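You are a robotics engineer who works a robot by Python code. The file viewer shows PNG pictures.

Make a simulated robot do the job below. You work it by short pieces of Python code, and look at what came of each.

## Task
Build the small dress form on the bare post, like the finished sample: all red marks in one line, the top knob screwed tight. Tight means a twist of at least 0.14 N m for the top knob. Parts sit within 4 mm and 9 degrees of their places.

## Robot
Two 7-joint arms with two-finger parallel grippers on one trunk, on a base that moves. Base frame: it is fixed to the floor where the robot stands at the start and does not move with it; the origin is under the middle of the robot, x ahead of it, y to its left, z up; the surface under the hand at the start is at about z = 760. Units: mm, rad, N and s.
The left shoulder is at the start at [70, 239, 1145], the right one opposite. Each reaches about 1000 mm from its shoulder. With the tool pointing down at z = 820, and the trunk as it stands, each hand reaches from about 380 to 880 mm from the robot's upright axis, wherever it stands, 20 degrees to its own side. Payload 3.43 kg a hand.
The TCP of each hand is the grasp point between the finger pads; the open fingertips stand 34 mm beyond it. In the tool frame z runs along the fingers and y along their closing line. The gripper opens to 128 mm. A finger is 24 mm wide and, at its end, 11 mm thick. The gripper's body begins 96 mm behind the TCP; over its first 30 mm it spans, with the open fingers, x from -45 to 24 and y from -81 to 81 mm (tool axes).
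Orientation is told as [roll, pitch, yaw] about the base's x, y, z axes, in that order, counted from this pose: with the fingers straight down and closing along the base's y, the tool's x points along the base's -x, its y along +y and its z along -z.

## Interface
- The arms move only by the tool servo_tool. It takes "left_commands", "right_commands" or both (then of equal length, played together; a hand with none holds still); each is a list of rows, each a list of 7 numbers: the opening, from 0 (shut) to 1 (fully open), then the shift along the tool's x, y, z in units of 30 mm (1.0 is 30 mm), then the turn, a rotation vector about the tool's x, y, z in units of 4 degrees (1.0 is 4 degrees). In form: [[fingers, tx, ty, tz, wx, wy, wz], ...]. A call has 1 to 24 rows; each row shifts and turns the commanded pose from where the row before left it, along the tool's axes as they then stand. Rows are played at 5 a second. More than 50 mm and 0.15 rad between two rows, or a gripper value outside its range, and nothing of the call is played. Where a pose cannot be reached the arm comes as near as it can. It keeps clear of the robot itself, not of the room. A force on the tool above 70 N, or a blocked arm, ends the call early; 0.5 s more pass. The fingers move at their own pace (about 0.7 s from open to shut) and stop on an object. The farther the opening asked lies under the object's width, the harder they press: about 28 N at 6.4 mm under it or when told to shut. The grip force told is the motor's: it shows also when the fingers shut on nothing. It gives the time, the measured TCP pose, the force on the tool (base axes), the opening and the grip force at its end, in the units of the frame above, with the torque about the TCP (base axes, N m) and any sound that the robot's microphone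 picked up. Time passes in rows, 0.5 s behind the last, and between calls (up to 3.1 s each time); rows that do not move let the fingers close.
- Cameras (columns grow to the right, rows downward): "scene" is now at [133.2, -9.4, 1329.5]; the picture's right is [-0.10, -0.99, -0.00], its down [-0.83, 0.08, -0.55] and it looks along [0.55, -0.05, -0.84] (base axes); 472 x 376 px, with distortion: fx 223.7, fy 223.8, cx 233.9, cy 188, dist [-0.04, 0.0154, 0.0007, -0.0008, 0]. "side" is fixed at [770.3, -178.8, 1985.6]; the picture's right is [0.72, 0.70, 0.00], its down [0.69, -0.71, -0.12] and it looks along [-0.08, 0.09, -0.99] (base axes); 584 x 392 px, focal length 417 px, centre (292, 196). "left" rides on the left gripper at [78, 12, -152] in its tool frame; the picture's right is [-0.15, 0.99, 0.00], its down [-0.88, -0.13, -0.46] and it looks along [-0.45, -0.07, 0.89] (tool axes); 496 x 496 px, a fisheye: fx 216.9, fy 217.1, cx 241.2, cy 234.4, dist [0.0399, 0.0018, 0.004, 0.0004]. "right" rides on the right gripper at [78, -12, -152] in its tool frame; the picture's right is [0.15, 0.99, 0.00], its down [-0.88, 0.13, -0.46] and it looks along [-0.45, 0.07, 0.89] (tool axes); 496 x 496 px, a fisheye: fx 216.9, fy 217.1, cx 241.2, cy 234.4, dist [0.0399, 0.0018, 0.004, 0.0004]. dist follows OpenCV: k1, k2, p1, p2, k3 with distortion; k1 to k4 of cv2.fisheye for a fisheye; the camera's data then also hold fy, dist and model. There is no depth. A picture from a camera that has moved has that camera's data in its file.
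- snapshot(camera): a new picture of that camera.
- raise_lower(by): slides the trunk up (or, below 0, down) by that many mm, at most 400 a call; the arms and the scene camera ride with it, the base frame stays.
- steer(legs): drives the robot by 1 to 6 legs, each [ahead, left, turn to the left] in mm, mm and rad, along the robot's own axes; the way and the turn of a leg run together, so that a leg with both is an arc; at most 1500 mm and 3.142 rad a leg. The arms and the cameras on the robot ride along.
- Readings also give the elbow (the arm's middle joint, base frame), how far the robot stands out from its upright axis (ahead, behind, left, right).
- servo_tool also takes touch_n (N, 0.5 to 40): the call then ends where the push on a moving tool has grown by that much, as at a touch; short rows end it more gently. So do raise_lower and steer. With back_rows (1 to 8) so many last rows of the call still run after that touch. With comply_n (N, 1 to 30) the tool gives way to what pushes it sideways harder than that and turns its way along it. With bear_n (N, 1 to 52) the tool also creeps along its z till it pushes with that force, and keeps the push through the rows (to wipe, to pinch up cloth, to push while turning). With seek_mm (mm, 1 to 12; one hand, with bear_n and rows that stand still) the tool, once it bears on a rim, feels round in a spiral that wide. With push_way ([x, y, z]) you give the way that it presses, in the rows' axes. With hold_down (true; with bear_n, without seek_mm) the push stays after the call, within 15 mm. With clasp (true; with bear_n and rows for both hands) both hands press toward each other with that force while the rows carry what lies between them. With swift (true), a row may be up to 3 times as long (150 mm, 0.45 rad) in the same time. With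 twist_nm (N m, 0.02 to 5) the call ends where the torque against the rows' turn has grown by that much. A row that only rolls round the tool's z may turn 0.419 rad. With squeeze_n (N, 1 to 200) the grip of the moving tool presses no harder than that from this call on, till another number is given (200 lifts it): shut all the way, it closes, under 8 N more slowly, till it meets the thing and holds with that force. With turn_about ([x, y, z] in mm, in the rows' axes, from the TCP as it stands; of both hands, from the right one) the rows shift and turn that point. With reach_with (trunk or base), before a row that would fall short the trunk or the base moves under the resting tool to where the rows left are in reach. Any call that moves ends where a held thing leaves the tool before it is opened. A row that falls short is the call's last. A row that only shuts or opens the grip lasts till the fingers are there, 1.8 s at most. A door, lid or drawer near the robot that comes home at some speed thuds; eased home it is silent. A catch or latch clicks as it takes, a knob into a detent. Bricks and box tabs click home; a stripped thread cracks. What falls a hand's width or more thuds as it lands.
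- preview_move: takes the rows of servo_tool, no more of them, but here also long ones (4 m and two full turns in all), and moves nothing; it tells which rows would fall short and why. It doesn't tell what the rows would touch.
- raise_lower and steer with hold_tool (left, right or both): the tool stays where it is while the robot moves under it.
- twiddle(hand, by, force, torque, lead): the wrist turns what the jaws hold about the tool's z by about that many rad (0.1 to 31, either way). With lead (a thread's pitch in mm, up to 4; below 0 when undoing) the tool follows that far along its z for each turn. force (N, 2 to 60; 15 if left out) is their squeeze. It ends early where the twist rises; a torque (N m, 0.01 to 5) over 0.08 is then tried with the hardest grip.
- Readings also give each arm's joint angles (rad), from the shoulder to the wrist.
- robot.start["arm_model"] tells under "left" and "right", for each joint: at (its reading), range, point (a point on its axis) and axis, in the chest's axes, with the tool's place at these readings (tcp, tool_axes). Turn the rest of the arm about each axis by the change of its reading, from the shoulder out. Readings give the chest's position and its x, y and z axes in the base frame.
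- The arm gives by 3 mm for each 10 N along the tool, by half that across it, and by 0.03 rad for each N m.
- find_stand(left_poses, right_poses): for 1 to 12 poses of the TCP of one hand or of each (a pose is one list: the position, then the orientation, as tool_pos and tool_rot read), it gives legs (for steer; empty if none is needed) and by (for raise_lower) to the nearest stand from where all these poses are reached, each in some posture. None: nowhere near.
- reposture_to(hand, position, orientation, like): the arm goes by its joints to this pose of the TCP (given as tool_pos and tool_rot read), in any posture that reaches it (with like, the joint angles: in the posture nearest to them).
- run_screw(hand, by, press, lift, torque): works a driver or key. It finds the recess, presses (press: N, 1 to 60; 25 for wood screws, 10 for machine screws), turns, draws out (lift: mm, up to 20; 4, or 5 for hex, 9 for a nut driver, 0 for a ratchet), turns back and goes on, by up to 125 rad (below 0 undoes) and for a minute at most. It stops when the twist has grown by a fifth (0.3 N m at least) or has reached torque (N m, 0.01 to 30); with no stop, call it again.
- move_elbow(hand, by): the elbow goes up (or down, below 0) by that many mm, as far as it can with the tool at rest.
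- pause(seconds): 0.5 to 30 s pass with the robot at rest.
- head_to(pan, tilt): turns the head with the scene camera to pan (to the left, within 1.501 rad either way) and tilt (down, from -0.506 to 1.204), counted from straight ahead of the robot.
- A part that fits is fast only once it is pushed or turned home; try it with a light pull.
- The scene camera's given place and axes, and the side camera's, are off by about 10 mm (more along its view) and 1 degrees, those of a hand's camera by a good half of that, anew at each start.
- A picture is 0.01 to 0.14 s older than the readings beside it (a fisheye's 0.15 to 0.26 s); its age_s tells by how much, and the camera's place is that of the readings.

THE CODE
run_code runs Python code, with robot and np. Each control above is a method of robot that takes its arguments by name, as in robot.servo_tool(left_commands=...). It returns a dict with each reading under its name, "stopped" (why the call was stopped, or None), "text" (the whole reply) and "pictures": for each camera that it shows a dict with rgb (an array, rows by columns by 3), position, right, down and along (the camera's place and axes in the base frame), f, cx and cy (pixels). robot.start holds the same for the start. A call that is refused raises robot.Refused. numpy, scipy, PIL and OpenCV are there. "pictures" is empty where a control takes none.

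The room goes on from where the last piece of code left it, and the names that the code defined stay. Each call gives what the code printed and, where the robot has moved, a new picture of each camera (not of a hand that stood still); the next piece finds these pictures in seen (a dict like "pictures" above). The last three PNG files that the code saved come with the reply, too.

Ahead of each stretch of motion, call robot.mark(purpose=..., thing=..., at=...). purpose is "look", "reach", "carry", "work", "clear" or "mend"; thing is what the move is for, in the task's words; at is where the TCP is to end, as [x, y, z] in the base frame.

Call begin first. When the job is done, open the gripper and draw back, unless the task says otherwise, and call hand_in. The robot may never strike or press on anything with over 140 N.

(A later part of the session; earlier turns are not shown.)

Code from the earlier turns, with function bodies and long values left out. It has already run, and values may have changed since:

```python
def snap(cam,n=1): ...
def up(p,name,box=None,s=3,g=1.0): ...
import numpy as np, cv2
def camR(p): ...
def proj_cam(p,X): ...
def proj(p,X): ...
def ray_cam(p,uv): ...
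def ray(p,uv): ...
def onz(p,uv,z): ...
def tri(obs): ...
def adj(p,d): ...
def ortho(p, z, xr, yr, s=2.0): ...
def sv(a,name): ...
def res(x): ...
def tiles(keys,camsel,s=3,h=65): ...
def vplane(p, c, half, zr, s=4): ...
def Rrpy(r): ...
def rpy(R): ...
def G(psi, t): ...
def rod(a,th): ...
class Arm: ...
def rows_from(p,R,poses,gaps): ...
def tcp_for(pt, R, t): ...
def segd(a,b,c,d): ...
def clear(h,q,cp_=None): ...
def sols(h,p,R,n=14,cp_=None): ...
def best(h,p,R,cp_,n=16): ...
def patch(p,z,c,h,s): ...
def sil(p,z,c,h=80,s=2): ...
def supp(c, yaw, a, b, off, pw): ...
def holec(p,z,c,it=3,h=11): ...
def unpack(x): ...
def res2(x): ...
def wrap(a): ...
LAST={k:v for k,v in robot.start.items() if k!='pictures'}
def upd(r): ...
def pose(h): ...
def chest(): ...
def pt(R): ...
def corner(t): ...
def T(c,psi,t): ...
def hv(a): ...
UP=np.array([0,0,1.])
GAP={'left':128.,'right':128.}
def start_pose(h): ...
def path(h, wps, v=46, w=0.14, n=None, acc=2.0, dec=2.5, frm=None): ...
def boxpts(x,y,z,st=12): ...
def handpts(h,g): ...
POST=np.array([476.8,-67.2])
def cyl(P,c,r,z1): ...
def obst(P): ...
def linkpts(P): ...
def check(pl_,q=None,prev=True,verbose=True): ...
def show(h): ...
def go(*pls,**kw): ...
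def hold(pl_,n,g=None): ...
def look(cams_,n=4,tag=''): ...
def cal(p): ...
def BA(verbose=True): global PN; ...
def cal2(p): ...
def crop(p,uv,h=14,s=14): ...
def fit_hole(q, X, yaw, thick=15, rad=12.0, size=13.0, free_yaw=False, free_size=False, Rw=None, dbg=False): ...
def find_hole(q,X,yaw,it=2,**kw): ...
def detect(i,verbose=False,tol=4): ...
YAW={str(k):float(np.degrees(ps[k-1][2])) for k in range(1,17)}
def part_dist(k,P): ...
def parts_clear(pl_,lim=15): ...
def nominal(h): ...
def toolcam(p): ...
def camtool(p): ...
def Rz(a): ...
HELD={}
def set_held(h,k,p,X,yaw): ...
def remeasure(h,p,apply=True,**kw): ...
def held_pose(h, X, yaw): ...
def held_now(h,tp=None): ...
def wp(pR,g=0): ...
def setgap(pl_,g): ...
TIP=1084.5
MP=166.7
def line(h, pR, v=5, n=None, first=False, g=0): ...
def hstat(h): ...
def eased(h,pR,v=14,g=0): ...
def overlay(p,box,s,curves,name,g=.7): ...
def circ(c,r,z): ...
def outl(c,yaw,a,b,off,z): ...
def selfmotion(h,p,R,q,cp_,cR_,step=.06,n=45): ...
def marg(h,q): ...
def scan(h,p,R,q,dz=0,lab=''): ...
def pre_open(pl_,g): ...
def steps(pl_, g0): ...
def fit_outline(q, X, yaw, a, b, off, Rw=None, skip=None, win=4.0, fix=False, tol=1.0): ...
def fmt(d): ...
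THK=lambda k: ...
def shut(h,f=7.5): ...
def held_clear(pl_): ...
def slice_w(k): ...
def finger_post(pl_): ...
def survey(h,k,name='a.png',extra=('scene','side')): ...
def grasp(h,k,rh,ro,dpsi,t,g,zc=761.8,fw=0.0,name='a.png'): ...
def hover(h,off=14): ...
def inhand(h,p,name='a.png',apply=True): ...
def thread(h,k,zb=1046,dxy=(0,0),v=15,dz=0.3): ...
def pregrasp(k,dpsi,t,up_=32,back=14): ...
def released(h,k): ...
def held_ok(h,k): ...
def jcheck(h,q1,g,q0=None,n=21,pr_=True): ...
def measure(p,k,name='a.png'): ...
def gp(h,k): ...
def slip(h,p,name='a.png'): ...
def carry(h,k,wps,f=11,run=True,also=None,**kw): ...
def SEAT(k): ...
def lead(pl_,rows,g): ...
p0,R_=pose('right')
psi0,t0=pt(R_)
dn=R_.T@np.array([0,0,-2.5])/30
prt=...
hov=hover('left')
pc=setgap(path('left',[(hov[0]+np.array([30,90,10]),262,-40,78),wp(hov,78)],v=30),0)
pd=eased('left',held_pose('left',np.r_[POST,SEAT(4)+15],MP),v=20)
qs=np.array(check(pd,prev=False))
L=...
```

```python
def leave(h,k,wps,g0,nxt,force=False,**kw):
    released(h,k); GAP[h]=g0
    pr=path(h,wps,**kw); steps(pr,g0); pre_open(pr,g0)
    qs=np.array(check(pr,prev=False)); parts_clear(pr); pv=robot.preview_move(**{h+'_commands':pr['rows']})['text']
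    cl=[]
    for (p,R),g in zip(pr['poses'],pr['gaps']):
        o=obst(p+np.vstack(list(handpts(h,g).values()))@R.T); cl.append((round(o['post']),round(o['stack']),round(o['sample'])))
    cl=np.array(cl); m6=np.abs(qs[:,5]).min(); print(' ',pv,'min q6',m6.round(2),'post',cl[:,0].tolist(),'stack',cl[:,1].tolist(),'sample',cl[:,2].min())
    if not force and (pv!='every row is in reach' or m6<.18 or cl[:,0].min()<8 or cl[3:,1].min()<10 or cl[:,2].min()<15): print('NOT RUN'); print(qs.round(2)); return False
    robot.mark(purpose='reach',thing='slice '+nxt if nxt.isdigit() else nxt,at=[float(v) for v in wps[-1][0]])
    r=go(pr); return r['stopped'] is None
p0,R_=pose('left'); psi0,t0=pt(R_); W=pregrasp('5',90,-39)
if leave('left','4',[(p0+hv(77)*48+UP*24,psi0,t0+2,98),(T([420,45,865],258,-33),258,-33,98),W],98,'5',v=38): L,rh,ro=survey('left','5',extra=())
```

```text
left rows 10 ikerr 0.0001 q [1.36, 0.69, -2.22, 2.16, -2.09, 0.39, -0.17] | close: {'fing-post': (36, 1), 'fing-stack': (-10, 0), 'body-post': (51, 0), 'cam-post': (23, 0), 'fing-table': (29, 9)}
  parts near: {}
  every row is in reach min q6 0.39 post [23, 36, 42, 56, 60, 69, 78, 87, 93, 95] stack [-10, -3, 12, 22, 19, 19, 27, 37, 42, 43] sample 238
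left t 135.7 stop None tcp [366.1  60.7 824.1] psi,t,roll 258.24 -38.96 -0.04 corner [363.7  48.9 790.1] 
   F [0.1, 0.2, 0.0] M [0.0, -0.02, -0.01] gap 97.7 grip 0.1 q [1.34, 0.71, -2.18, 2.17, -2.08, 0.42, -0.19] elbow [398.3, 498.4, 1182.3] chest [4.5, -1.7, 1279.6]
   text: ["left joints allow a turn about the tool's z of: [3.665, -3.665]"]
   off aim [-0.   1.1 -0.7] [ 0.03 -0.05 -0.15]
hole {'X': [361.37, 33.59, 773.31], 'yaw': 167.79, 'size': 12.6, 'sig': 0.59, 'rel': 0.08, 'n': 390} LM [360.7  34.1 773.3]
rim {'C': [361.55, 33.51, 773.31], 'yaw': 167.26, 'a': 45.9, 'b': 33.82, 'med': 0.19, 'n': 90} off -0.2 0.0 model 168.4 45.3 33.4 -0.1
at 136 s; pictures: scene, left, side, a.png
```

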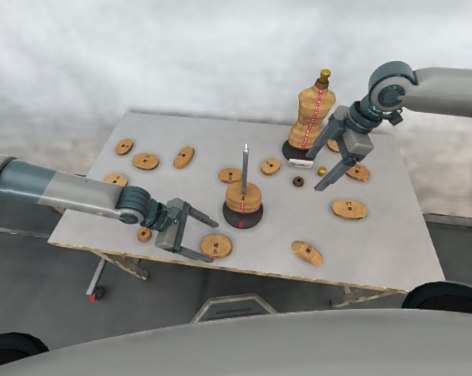

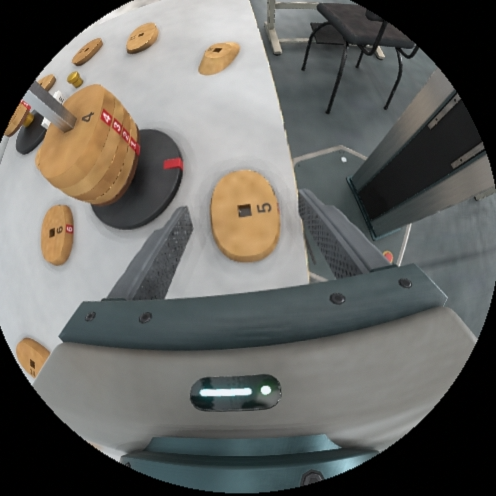

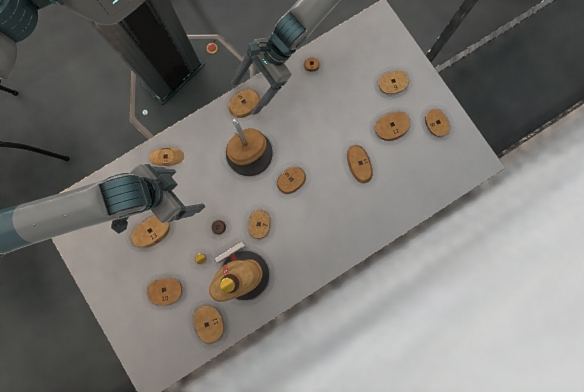

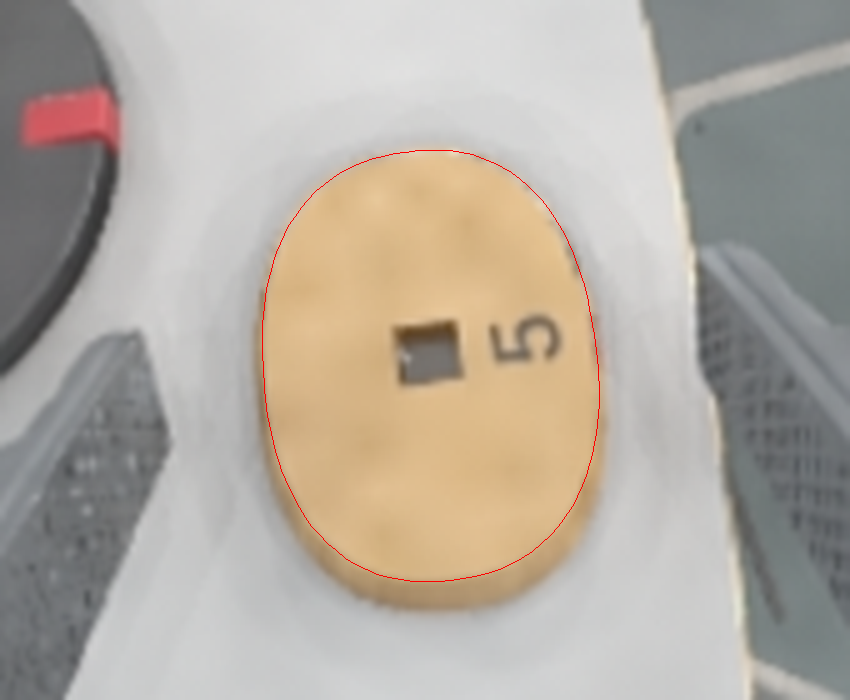

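```python
grasp('left','5',rh,ro,90,-39,98,zc=762.0,name='c.png')
if held_ok('left','5'):
    hov=hover('left'); p0,R_=pose('left'); psi0,t0=pt(R_)
    res_=carry('left','5',[(p0+np.array([2,2,55]),psi0,t0),(np.array([415,45,1040.]),psi0,t0),(hov[0]+np.array([-35,65,12]),psi0,t0)])
```

```text
parts near: {'5': (np.float64(11.9), 4)}
left t 137.1 stop None tcp [363.4  45.  796.3] psi,t,roll 257.41 -39.02 0.0 corner [360.8  33.2 762.3] 
   F [-0.1, 0.0, -0.2] M [0.02, -0.01, 0.01] gap 97.7 grip 0.0 q [1.27, 0.66, -2.16, 2.11, -2.1, 0.41, -0.2] elbow [403.8, 480.7, 1156.8] chest [4.5, -1.8, 1279.6]
   text: ["left joints allow a turn about the tool's z of: [3.665, -3.665]"]
   off aim [-0.5 -0.6  0.3] [-0.02  0.    0.15]
left t 139.3 stop None tcp [363.4  44.7 796.1] psi,t,roll 257.43 -38.85 0.04 corner [360.8  33.  762.1] 
   F [0.2, 1.1, 0.2] M [0.03, 0.01, -0.02] gap 73.1 grip 7.0 q [1.27, 0.66, -2.16, 2.11, -2.1, 0.41, -0.2] elbow [405.7, 479.1, 1155.7] chest [4.6, -1.8, 1279.6]
   text: ["left joints allow a turn about the tool's z of: [3.665, -3.665]"]
hole {'X': [361.3, 34.44, 773.31], 'yaw': 168.31, 'size': 12.6, 'sig': 0.7, 'rel': 0.06, 'n': 532}
rim {'C': [361.3, 34.58, 773.31], 'yaw': 168.3, 'a': 45.91, 'b': 34.09, 'med': 0.23, 'n': 90} expected width 74.8
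left rows 13 ikerr 0.0001 q [1.88, 0.49, -1.86, 2.0, -1.02, 0.72, -0.56] | close: {'fing-stack': (37, 0), 'fing-table': (16, 0), 'fing-post': (34, 11)}
  held near: {'table': (12, 0), 'post': (13, 12)}
  parts near: {}
  preview: every row is in reach | min |q6| 0.42 margin 0.21
left rows 0 ikerr 0.0 q [1.57, 0.4, -2.1, 1.88, -1.32, 0.45, -0.61] | close: {'fing-post': (28, 11), 'body-post': (45, 8), 'fing-stack': (4, 11), 'cam-post': (19, 11)}
  down: min |q6| 0.45
left t 142.4 stop None tcp [ 483.5  -53.6 1136.9] psi,t,roll 255.8 -39.19 0.0 corner [ 480.5  -65.4 1103. ] 
   F [0.0, 0.2, -0.7] M [0.0, 0.02, 0.0] gap 72.9 grip 10.4 q [1.88, 0.5, -1.84, 2.01, -1.04, 0.73, -0.55] elbow [446.5, 416.6, 1387.4] chest [4.9, -2.3, 1279.9]
   text: ["left joints allow a turn about the tool's z of: [2.618, -4.887]"]
   off aim [-0.6  1.1  0.3] [-0.37  0.09 -0.  ]
   hole-post [-0.6  0.9] bottom z 1098.9 yaw 166.7 lean [0.04 0.38]
  slip of the digit [-0.01 -0.03] match 0.99
at 142 s; pictures: scene, left, side, c.png, a.png
```

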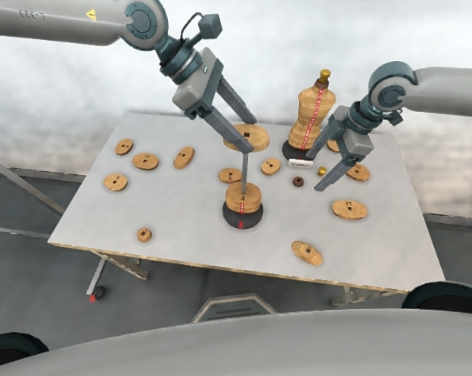

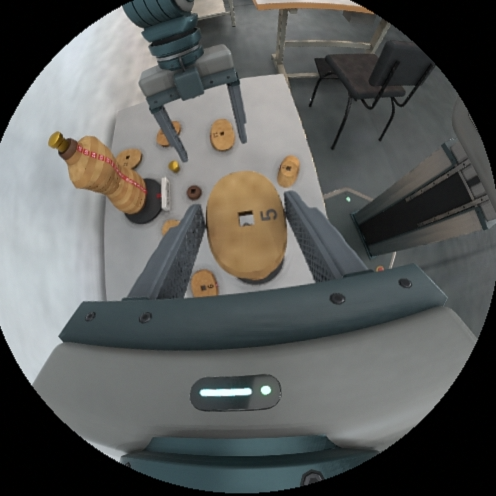

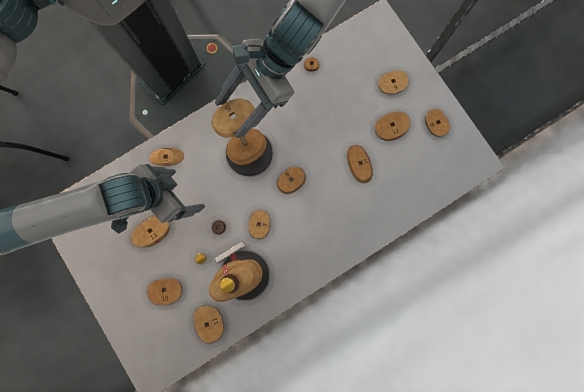

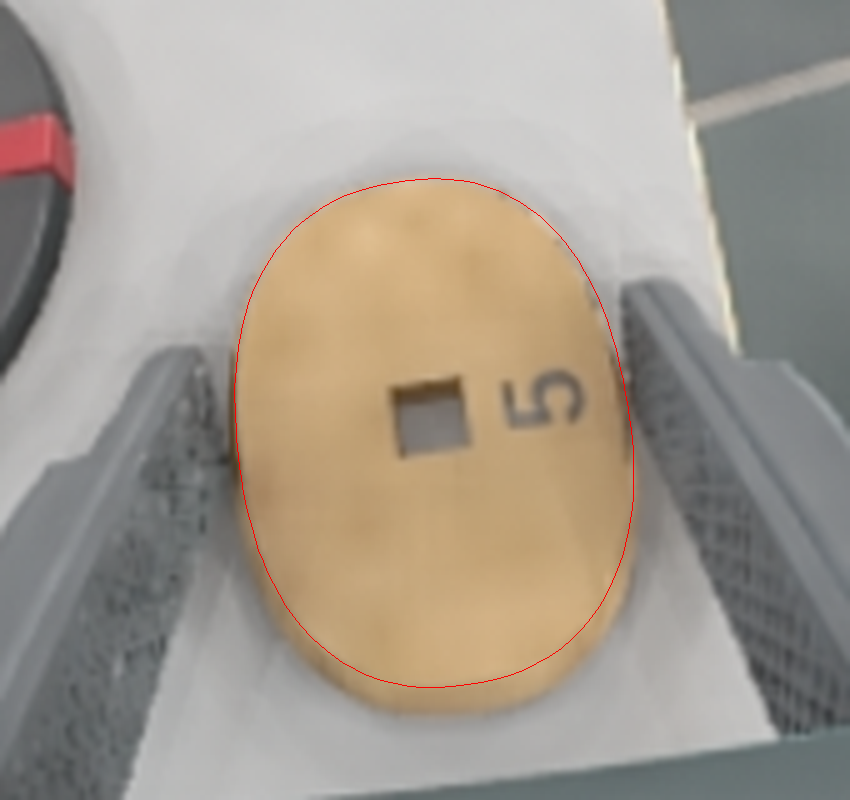

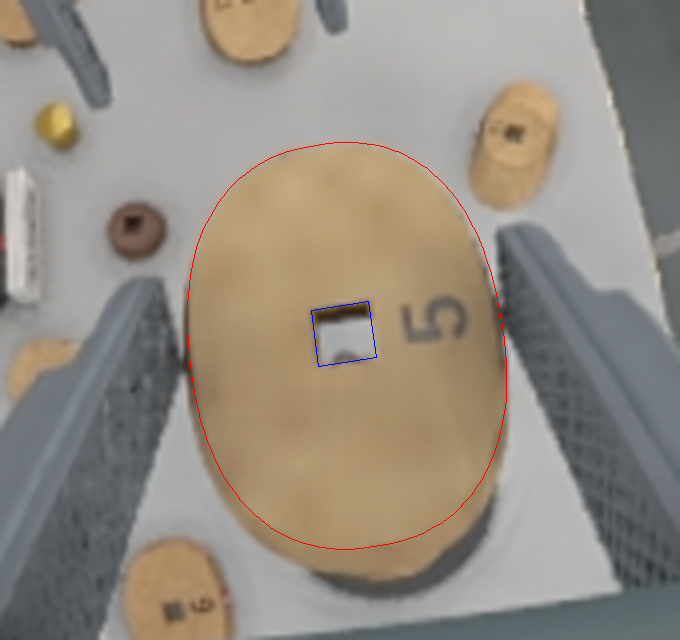

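```python
def seated(h,k):
    X,_,_=held_now(h); L=look([h],n=2,tag='seat '+k); d=slip(h,L[h],name='b.png')
    good=abs(X[2]-15-SEAT(k))<3 and np.abs(d).max()<2 and np.linalg.norm(LAST[h+'_ft_force'])<12; print('seated',good); return good
ok=thread('left','5',dxy=(.3,0),dz=-1)
if ok and seated('left','5'):
    p0,R_=pose('left'); psi0,t0=pt(R_); W=pregrasp('6',90,-38)
    if leave('left','5',[(p0+hv(77)*50+UP*24,psi0,t0+2,92),(T([570,10,885],260,-33),260,-33,92),W],92,'6',v=38): L,rh,ro=survey('left','6',extra=())
```

```text
left t 144.9 stop stopped in row 10 (left hand): the force on the tool changed by as much as was asked; the commanded pose now lies on the row's line, as far along as the tool got tcp [ 484.3  -55.5 1099.3] psi,t,roll 255.73 -38.56 0.09 corner [ 481.3  -66.9 1065.2] 
   F [0.4, 0.7, -0.5] M [0.05, 0.0, -0.02] gap 72.9 grip 9.8 q [1.83, 0.48, -1.89, 2.01, -1.1, 0.68, -0.54] elbow [454.4, 407.4, 1372.4] chest [3.0, -2.3, 1280.0]
   text: ["left joints allow a turn about the tool's z of: [2.618, -4.887]", "stopped in row 10 (left hand): the force on the tool changed by as much as was asked; the commanded pose now lies on the row's line, as far along as the tool got"]
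   off aim [-0.1 -0.8 15.2] [ 0.25 -0.03 -0.08]
   hole-post [ 0.2 -0.7] bottom z 1061.1 yaw 166.6 lean [-0.03 -0.25]
CAUGHT HIGH
at 145 s; pictures: scene, left, side
```

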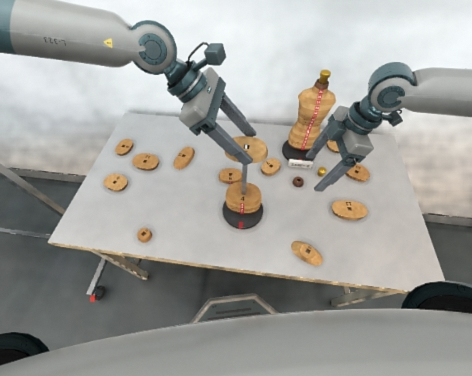

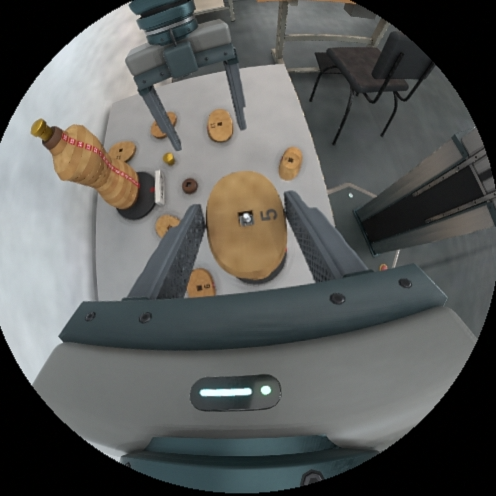

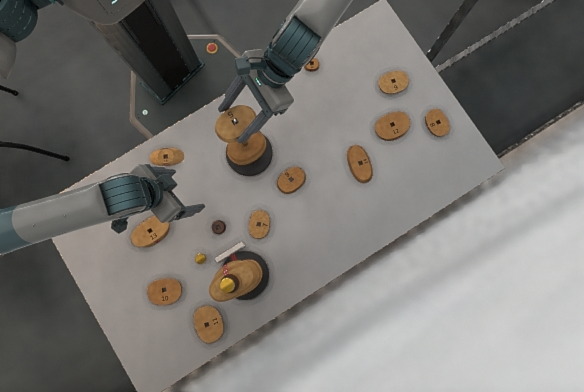

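```python
L=look(['left','side','scene'],n=6,tag='caught 5'); d=slip('left',L['left'])
q=cal(L['left']); sq=lambda c,s,z,y=MP:np.array([np.r_[c,z]+(hv(y)*a+hv(y+90)*b)*s/2 for a,b in((1,1),(1,-1),(-1,-1),(-1,1),(1,1))])
overlay(q,(226,198,266,238),24,[(circ(POST,3,TIP),(255,0,0)),(sq(POST,9,1066),(0,255,0)),(sq(POST,12,1059),(0,0,255))],'b.png',.8)
print(held_now('left',camtool(L['left'])),held_now('left'))
```

```text
slip of the digit [ 0.   -0.01] match 0.99
(array([ 481.67082227,  -66.23384308, 1075.87786399]), np.float64(166.68182197859448), array([-0.00107557, -0.00374058,  0.99999243])) (array([ 480.09587786,  -66.02364153, 1076.13407583]), np.float64(166.62385316055241), array([-4.53071869e-04, -4.44147069e-03,  9.99990034e-01]))
at 145 s; pictures: a.png, b.png
```

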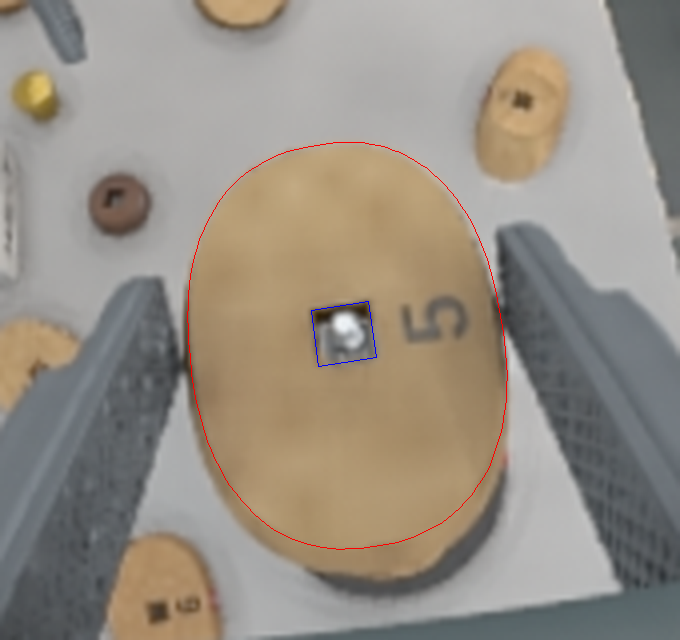

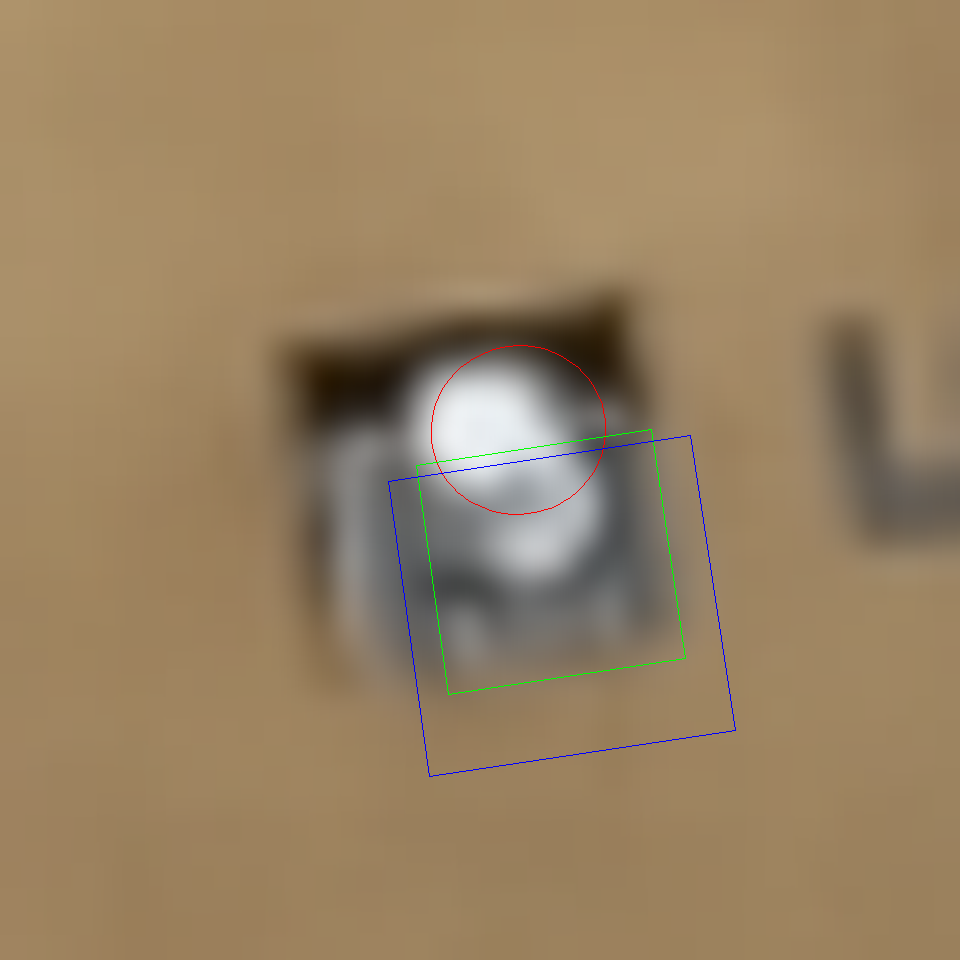

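```python
def descend(h,k,dxy=(0,0),v=15,dz=-1):
    th=HELD[h]['th']; seat=SEAT(k) if k.isdigit() else SEAT(17)
    r=go(eased(h,held_pose(h,np.r_[POST+dxy,seat+dz+th],MP),v=v),comply_n=2); hstat(h); return r['stopped'] is None
r=go(line('left',held_pose('left',np.r_[POST+[-.2,.2],1046+15],MP),v=3,first=1),touch_n=7,comply_n=2); hstat('left')
if held_now('left')[0][2]-15<1056:
    ok=descend('left','5',dxy=(.1,0))
    if ok and seated('left','5'):
        p0,R_=pose('left'); psi0,t0=pt(R_); W=pregrasp('6',90,-38)
        if leave('left','5',[(p0+hv(77)*50+UP*24,psi0,t0+2,92),(T([570,10,885],260,-33),260,-33,92),W],92,'6',v=38): L,rh,ro=survey('left','6',extra=())
```

```text
left t 146.6 stop None tcp [ 485.3  -55.  1086.3] psi,t,roll 255.79 -38.62 0.09 corner [ 482.3  -66.5 1052.2] 
   F [-0.7, 0.8, -0.6] M [0.03, 0.03, -0.01] gap 72.9 grip 10.3 q [1.81, 0.48, -1.9, 2.01, -1.13, 0.66, -0.54] elbow [455.3, 407.9, 1364.2] chest [3.0, -2.5, 1280.0]
   text: ["left joints allow a turn about the tool's z of: [2.618, -4.887]"]
   off aim [ 1.4 -0.5  2.2] [ 0.2  -0.01 -0.02]
   hole-post [ 1.2 -0.3] bottom z 1048.1 yaw 166.7 lean [-0.01 -0.2 ]
left t 149.8 stop None tcp [484.4 -54.8 914.3] psi,t,roll 255.65 -39.13 0.04 corner [481.4 -66.6 880.4] 
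   F [0.1, 1.4, 3.9] M [0.07, 0.0, 0.0] gap 72.5 grip 9.8 q [1.53, 0.42, -2.04, 1.89, -1.38, 0.49, -0.58] elbow [470.4, 387.4, 1250.9] chest [3.3, -2.2, 1280.1]
   text: ["left joints allow a turn about the tool's z of: [2.443, -5.236]"]
   off aim [ 0.2 -0.1  1.2] [-0.31  0.07 -0.15]
   hole-post [ 0.2 -0.2] bottom z 876.2 yaw 166.5 lean [0.07 0.31]
  slip of the digit [-0.   -0.08] match 0.97
seated True
left rows 10 ikerr 0.0001 q [1.29, 0.38, -1.86, 1.3, -1.07, 0.71, -1.13] | close: {'fing-post': (37, 0), 'fing-stack': (-11, 0), 'body-post': (46, 0), 'cam-post': (20, 0), 'fing-table': (29, 9)}
  parts near: {}
  every row is in reach min q6 0.51 post [20, 32, 42, 48, 58, 70, 81, 87, 89, 90] stack [-11, -3, 11, 17, 16, 19, 31, 37, 39, 39] sample 223
left t 153.0 stop None tcp [631.3 -11.8 822.5] psi,t,roll 262.13 -37.99 0.05 corner [629.7 -23.2 788.3] 
   F [0.6, -0.2, -0.4] M [0.02, -0.02, 0.0] gap 87.6 grip 0.1 q [1.27, 0.39, -1.84, 1.32, -1.11, 0.71, -1.11] elbow [458.3, 371.5, 1156.9] chest [6.1, -1.2, 1286.4]
   text: ["left joints allow a turn about the tool's z of: [1.92, -4.887]"]
   off aim [-0.  -0.1 -2.5] [ 0.02  0.04 -0.06]
hole {'X': [626.32, -36.86, 773.36], 'yaw': 172.85, 'size': 12.6, 'sig': 0.65, 'rel': 0.06, 'n': 405} LM [627.8 -37.  773.4]
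rim {'C': [625.72, -36.68, 773.36], 'yaw': 173.78, 'a': 41.7, 'b': 30.97, 'med': 0.26, 'n': 90} off 0.6 -0.1 model 172.2 41.9 30.7 0.3
at 153 s; pictures: scene, left, side, b.png, a.png
```

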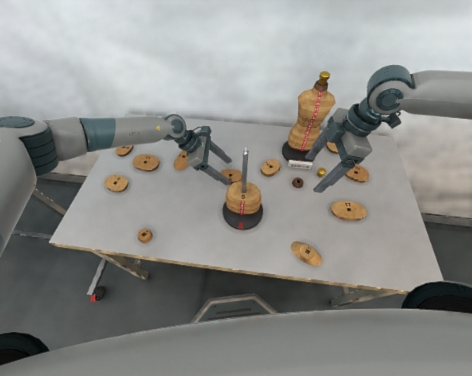

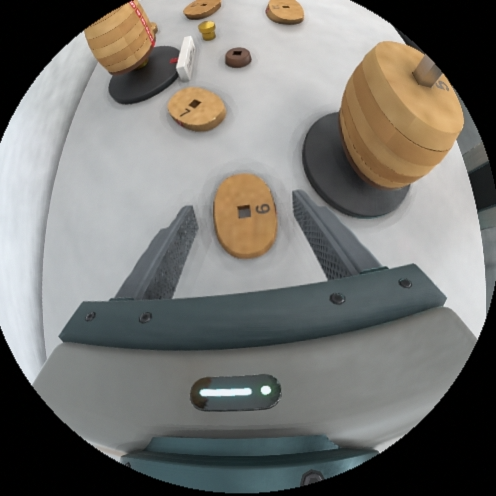

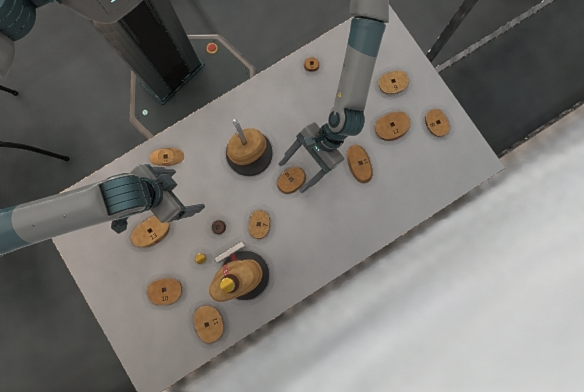

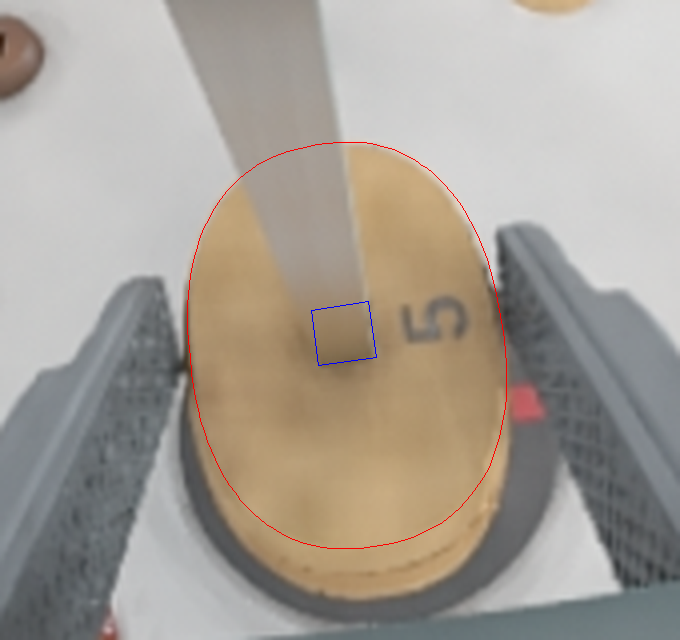

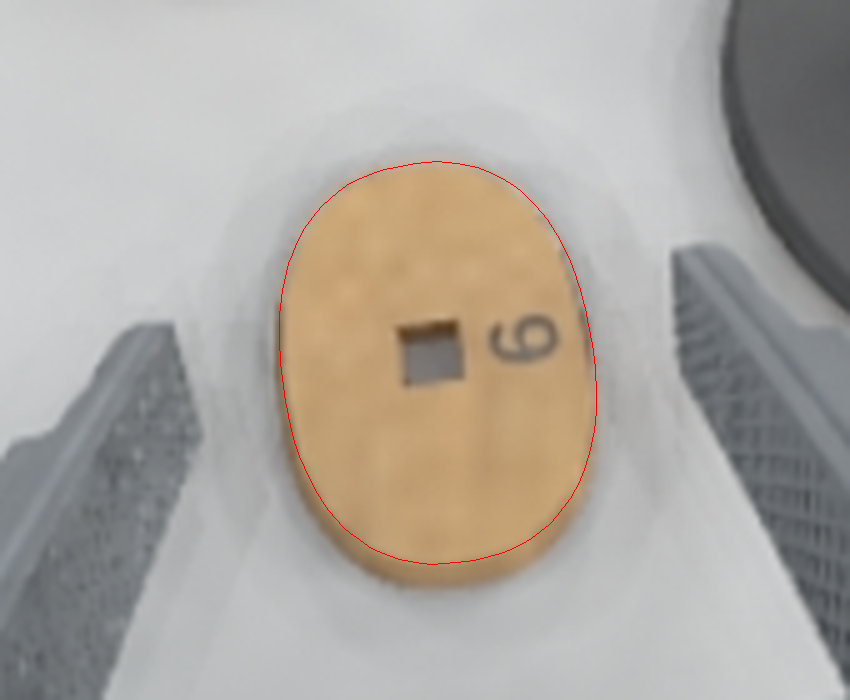

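```python
def thread(h,k,zb=1046,dxy=(.2,0),v=15,dz=-1):
    th=HELD[h]['th']; seat=SEAT(k) if k.isdigit() else SEAT(17)
    zb=max(zb,seat+dz)
    r=go(line(h,held_pose(h,np.r_[POST+dxy,zb+th],MP),v=5,first=2),touch_n=7,comply_n=2); hstat(h)
    X,_,_=held_now(h)
    if r['stopped'] and X[2]-th>1056: print('CAUGHT HIGH'); return False
    if X[2]-th<seat+2: return True
    return descend(h,k,dxy,v,dz)
ro['yaw']=(ro['yaw']+rh['yaw']+YAW['6'])/3
grasp('left','6',rh,ro,90,-38,88,zc=762.0,name='c.png')
if held_ok('left','6'):
    hov=hover('left'); p0,R_=pose('left'); psi0,t0=pt(R_)
    res_=carry('left','6',[(p0+np.array([2,4,55]),psi0,t0),(np.array([600,0,1040.]),260,t0),(hov[0]+np.array([62,32,12]),258,t0)])
```

```text
parts near: {'6': (np.float64(10.5), 4)}
left t 154.4 stop None tcp [630.1 -25.8 796.1] psi,t,roll 263.08 -37.99 -0.23 corner [628.9 -37.2 761.9] 
   F [-0.3, 1.2, 0.1] M [-0.04, -0.02, 0.01] gap 87.6 grip 0.0 q [1.23, 0.35, -1.84, 1.27, -1.13, 0.67, -1.11] elbow [459.2, 357.1, 1140.8] chest [6.1, -1.3, 1286.5]
   text: ["left joints allow a turn about the tool's z of: [1.92, -4.887]"]
   off aim [ 1.6 -0.3 -0.1] [-0.02 -0.23  0.14]
left t 156.3 stop None tcp [628.6 -25.8 795.6] psi,t,roll 263.11 -37.82 -0.05 corner [627.3 -37.1 761.4] 
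   F [-0.8, -0.4, -0.2] M [-0.02, 0.04, 0.0] gap 66.2 grip 6.0 q [1.23, 0.35, -1.84, 1.27, -1.13, 0.68, -1.11] elbow [456.6, 357.9, 1140.3] chest [6.1, -1.3, 1286.5]
   text: ["left joints allow a turn about the tool's z of: [1.92, -4.887]"]
hole {'X': [626.48, -37.07, 773.36], 'yaw': 171.88, 'size': 12.6, 'sig': 0.68, 'rel': 0.07, 'n': 543}
rim {'C': [626.04, -36.9, 773.36], 'yaw': 172.68, 'a': 42.14, 'b': 30.58, 'med': 0.22, 'n': 90} expected width 66.9
left rows 13 ikerr 0.0 q [1.85, 0.49, -1.82, 2.01, -1.11, 0.75, -0.47] | close: {'fing-stack': (36, 0), 'fing-table': (15, 0), 'body-stack': (59, 0), 'fing-post': (29, 11)}
  held near: {'table': (11, 0), 'post': (12, 12)}
  parts near: {}
  preview: every row is in reach | min |q6| 0.69 margin 0.5
left rows 0 ikerr 0.0 q [1.56, 0.42, -2.04, 1.91, -1.43, 0.51, -0.49] | close: {'fing-post': (25, 11), 'body-post': (44, 9), 'fing-stack': (4, 11), 'cam-post': (25, 11)}
  down: min |q6| 0.51
left t 159.4 stop None tcp [ 482.3  -52.6 1139.4] psi,t,roll 257.35 -38.1 0.0 corner [ 479.8  -63.9 1105.2] 
   F [0.1, -0.1, 0.4] M [0.02, -0.03, -0.01] gap 65.6 grip 10.1 q [1.86, 0.5, -1.81, 2.03, -1.1, 0.76, -0.46] elbow [445.4, 414.5, 1381.8] chest [5.2, -1.5, 1279.2]
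   text: ["left joints allow a turn about the tool's z of: [2.618, -4.712]"]
   off aim [-1.2  1.5  2.3] [-0.27  0.06  0.19]
   hole-post [-1.1  1.4] bottom z 1100.9 yaw 166.9 lean [-0.01  0.28]
  slip of the digit [0.04 0.01] match 0.99
at 159 s; pictures: scene, left, side, c.png, a.png
```

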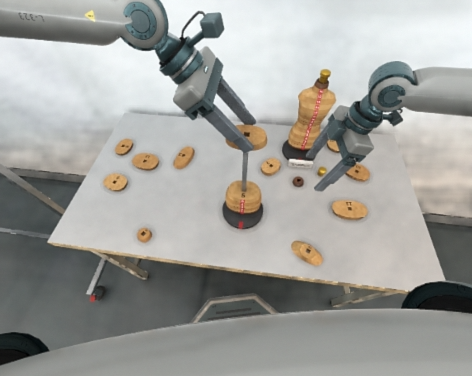

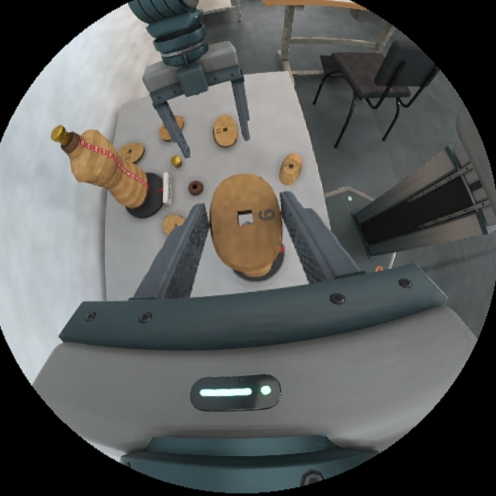

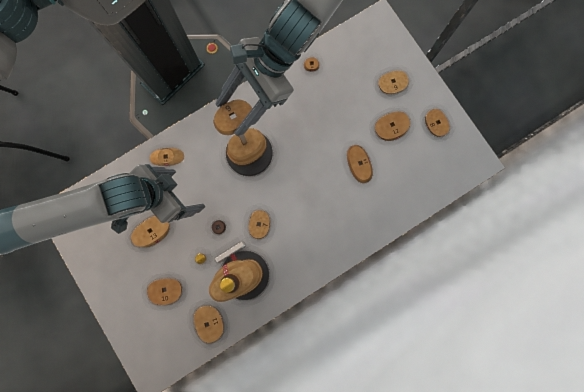

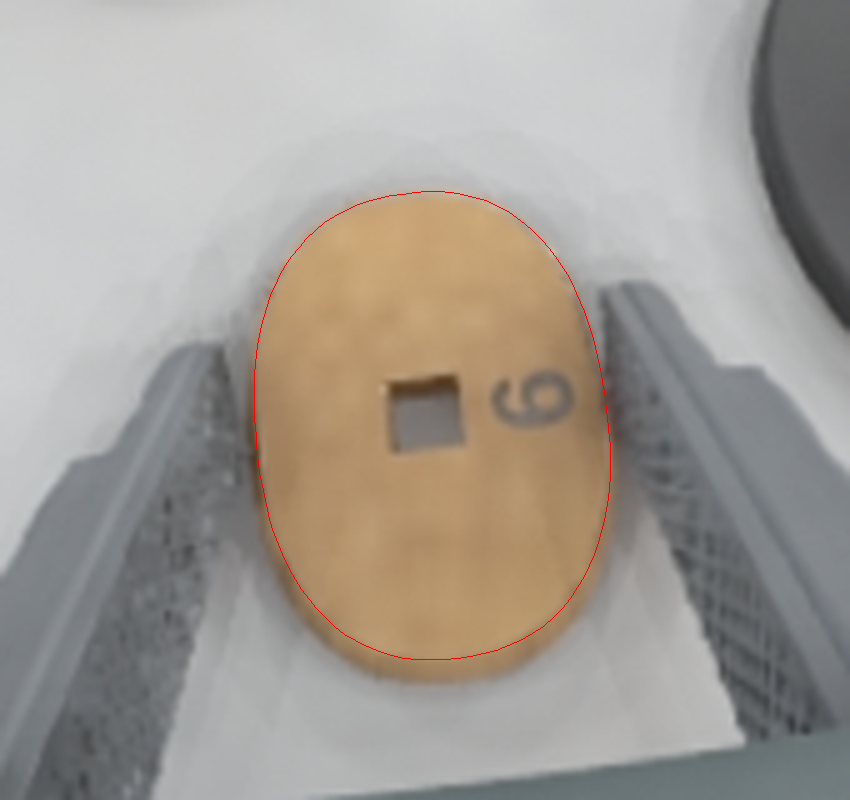

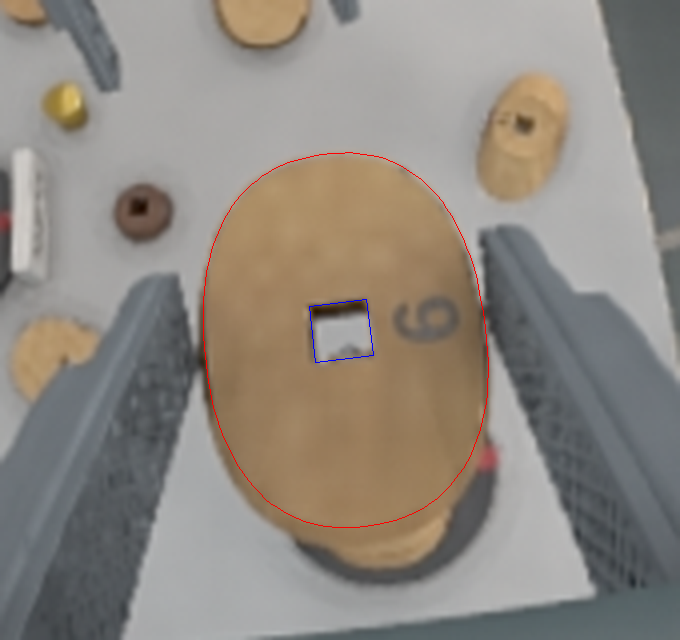

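```python
ok=thread('left','6')
if ok and seated('left','6'):
    p0,R_=pose('left'); psi0,t0=pt(R_); W=pregrasp('8',90,-33)
    if leave('left','6',[(p0+hv(77)*50+UP*22,psi0+2,t0+2,86),(T([660,220,905],300,-27),300,-27,86),W],86,'8'): L,rh,ro=survey('left','8',extra=())
```

```text
left t 162.1 stop None tcp [ 483.2  -55.  1083.8] psi,t,roll 256.75 -37.53 0.18 corner [ 480.5  -65.9 1049.5] 
   F [-0.7, -0.1, 0.0] M [-0.02, -0.02, 0.01] gap 65.6 grip 10.3 q [1.78, 0.48, -1.86, 2.02, -1.2, 0.71, -0.46] elbow [456.0, 409.9, 1355.3] chest [5.3, -1.5, 1279.2]
   text: ["left joints allow a turn about the tool's z of: [2.618, -4.887]"]
   off aim [-0.5 -0.9 -0.8] [ 0.32  0.04 -0.41]
   hole-post [-0.4 -0.7] bottom z 1045.2 yaw 166.3 lean [ 0.04 -0.32]
left t 165.1 stop None tcp [484.2 -53.6 929. ] psi,t,roll 257.11 -38.16 -0.14 corner [481.7 -64.9 894.9] 
   F [-2.0, -0.5, 1.3] M [-0.02, 0.11, -0.05] gap 65.6 grip 10.3 q [1.54, 0.44, -2.0, 1.93, -1.46, 0.55, -0.47] elbow [472.1, 397.2, 1250.3] chest [4.9, -1.6, 1279.2]
   text: ["left joints allow a turn about the tool's z of: [2.443, -5.236]"]
   off aim [0.5 0.5 0.4] [-0.37 -0.13 -0.05]
   hole-post [0.8 0.4] bottom z 890.5 yaw 166.7 lean [-0.13  0.37]
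  slip of the digit [0.05 0.01] match 0.93
seated True
left rows 16 ikerr 0.0001 q [1.39, 0.73, -2.03, 1.06, -1.3, 0.42, -0.14] | close: {'fing-post': (34, 0), 'fing-stack': (-11, 0), 'body-post': (45, 0), 'cam-post': (26, 0), 'fing-table': (29, 15)}
  parts near: {}
  every row is in reach min q6 0.42 post [26, 34, 45, 74, 108, 143, 181, 221, 264, 307, 342, 376, 410, 442, 459, 465] stack [-11, -2, 14, 33, 62, 94, 131, 171, 214, 258, 298, 338, 365, 392, 409, 415] sample 242
left t 169.1 stop None tcp [800.1 403.1 826.4] psi,t,roll 338.63 -32.95 -0.14 corner [808.  400.1 791.3] 
   F [-0.5, 0.2, -0.5] M [-0.01, 0.01, 0.01] gap 85.6 grip 0.1 q [1.39, 0.75, -2.03, 1.09, -1.34, 0.42, -0.1] elbow [394.6, 511.6, 1205.4] chest [3.8, 0.1, 1279.2]
   text: ["left joints allow a turn about the tool's z of: [2.793, -3.665]"]
   off aim [-2.   2.6  0.5] [ 0.15 -0.    0.14]
hole {'X': [825.06, 396.16, 773.24], 'yaw': -110.73, 'size': 12.6, 'sig': 0.64, 'rel': 0.05, 'n': 402} LM [824.  394.9 773.2]
rim {'C': [824.3, 394.29, 773.24], 'yaw': -110.0, 'a': 42.65, 'b': 30.37, 'med': 0.24, 'n': 90} off 2.0 -0.1 model -111.5 41.2 31.3 2.8
at 169 s; pictures: scene, left, side, b.png, a.png
```

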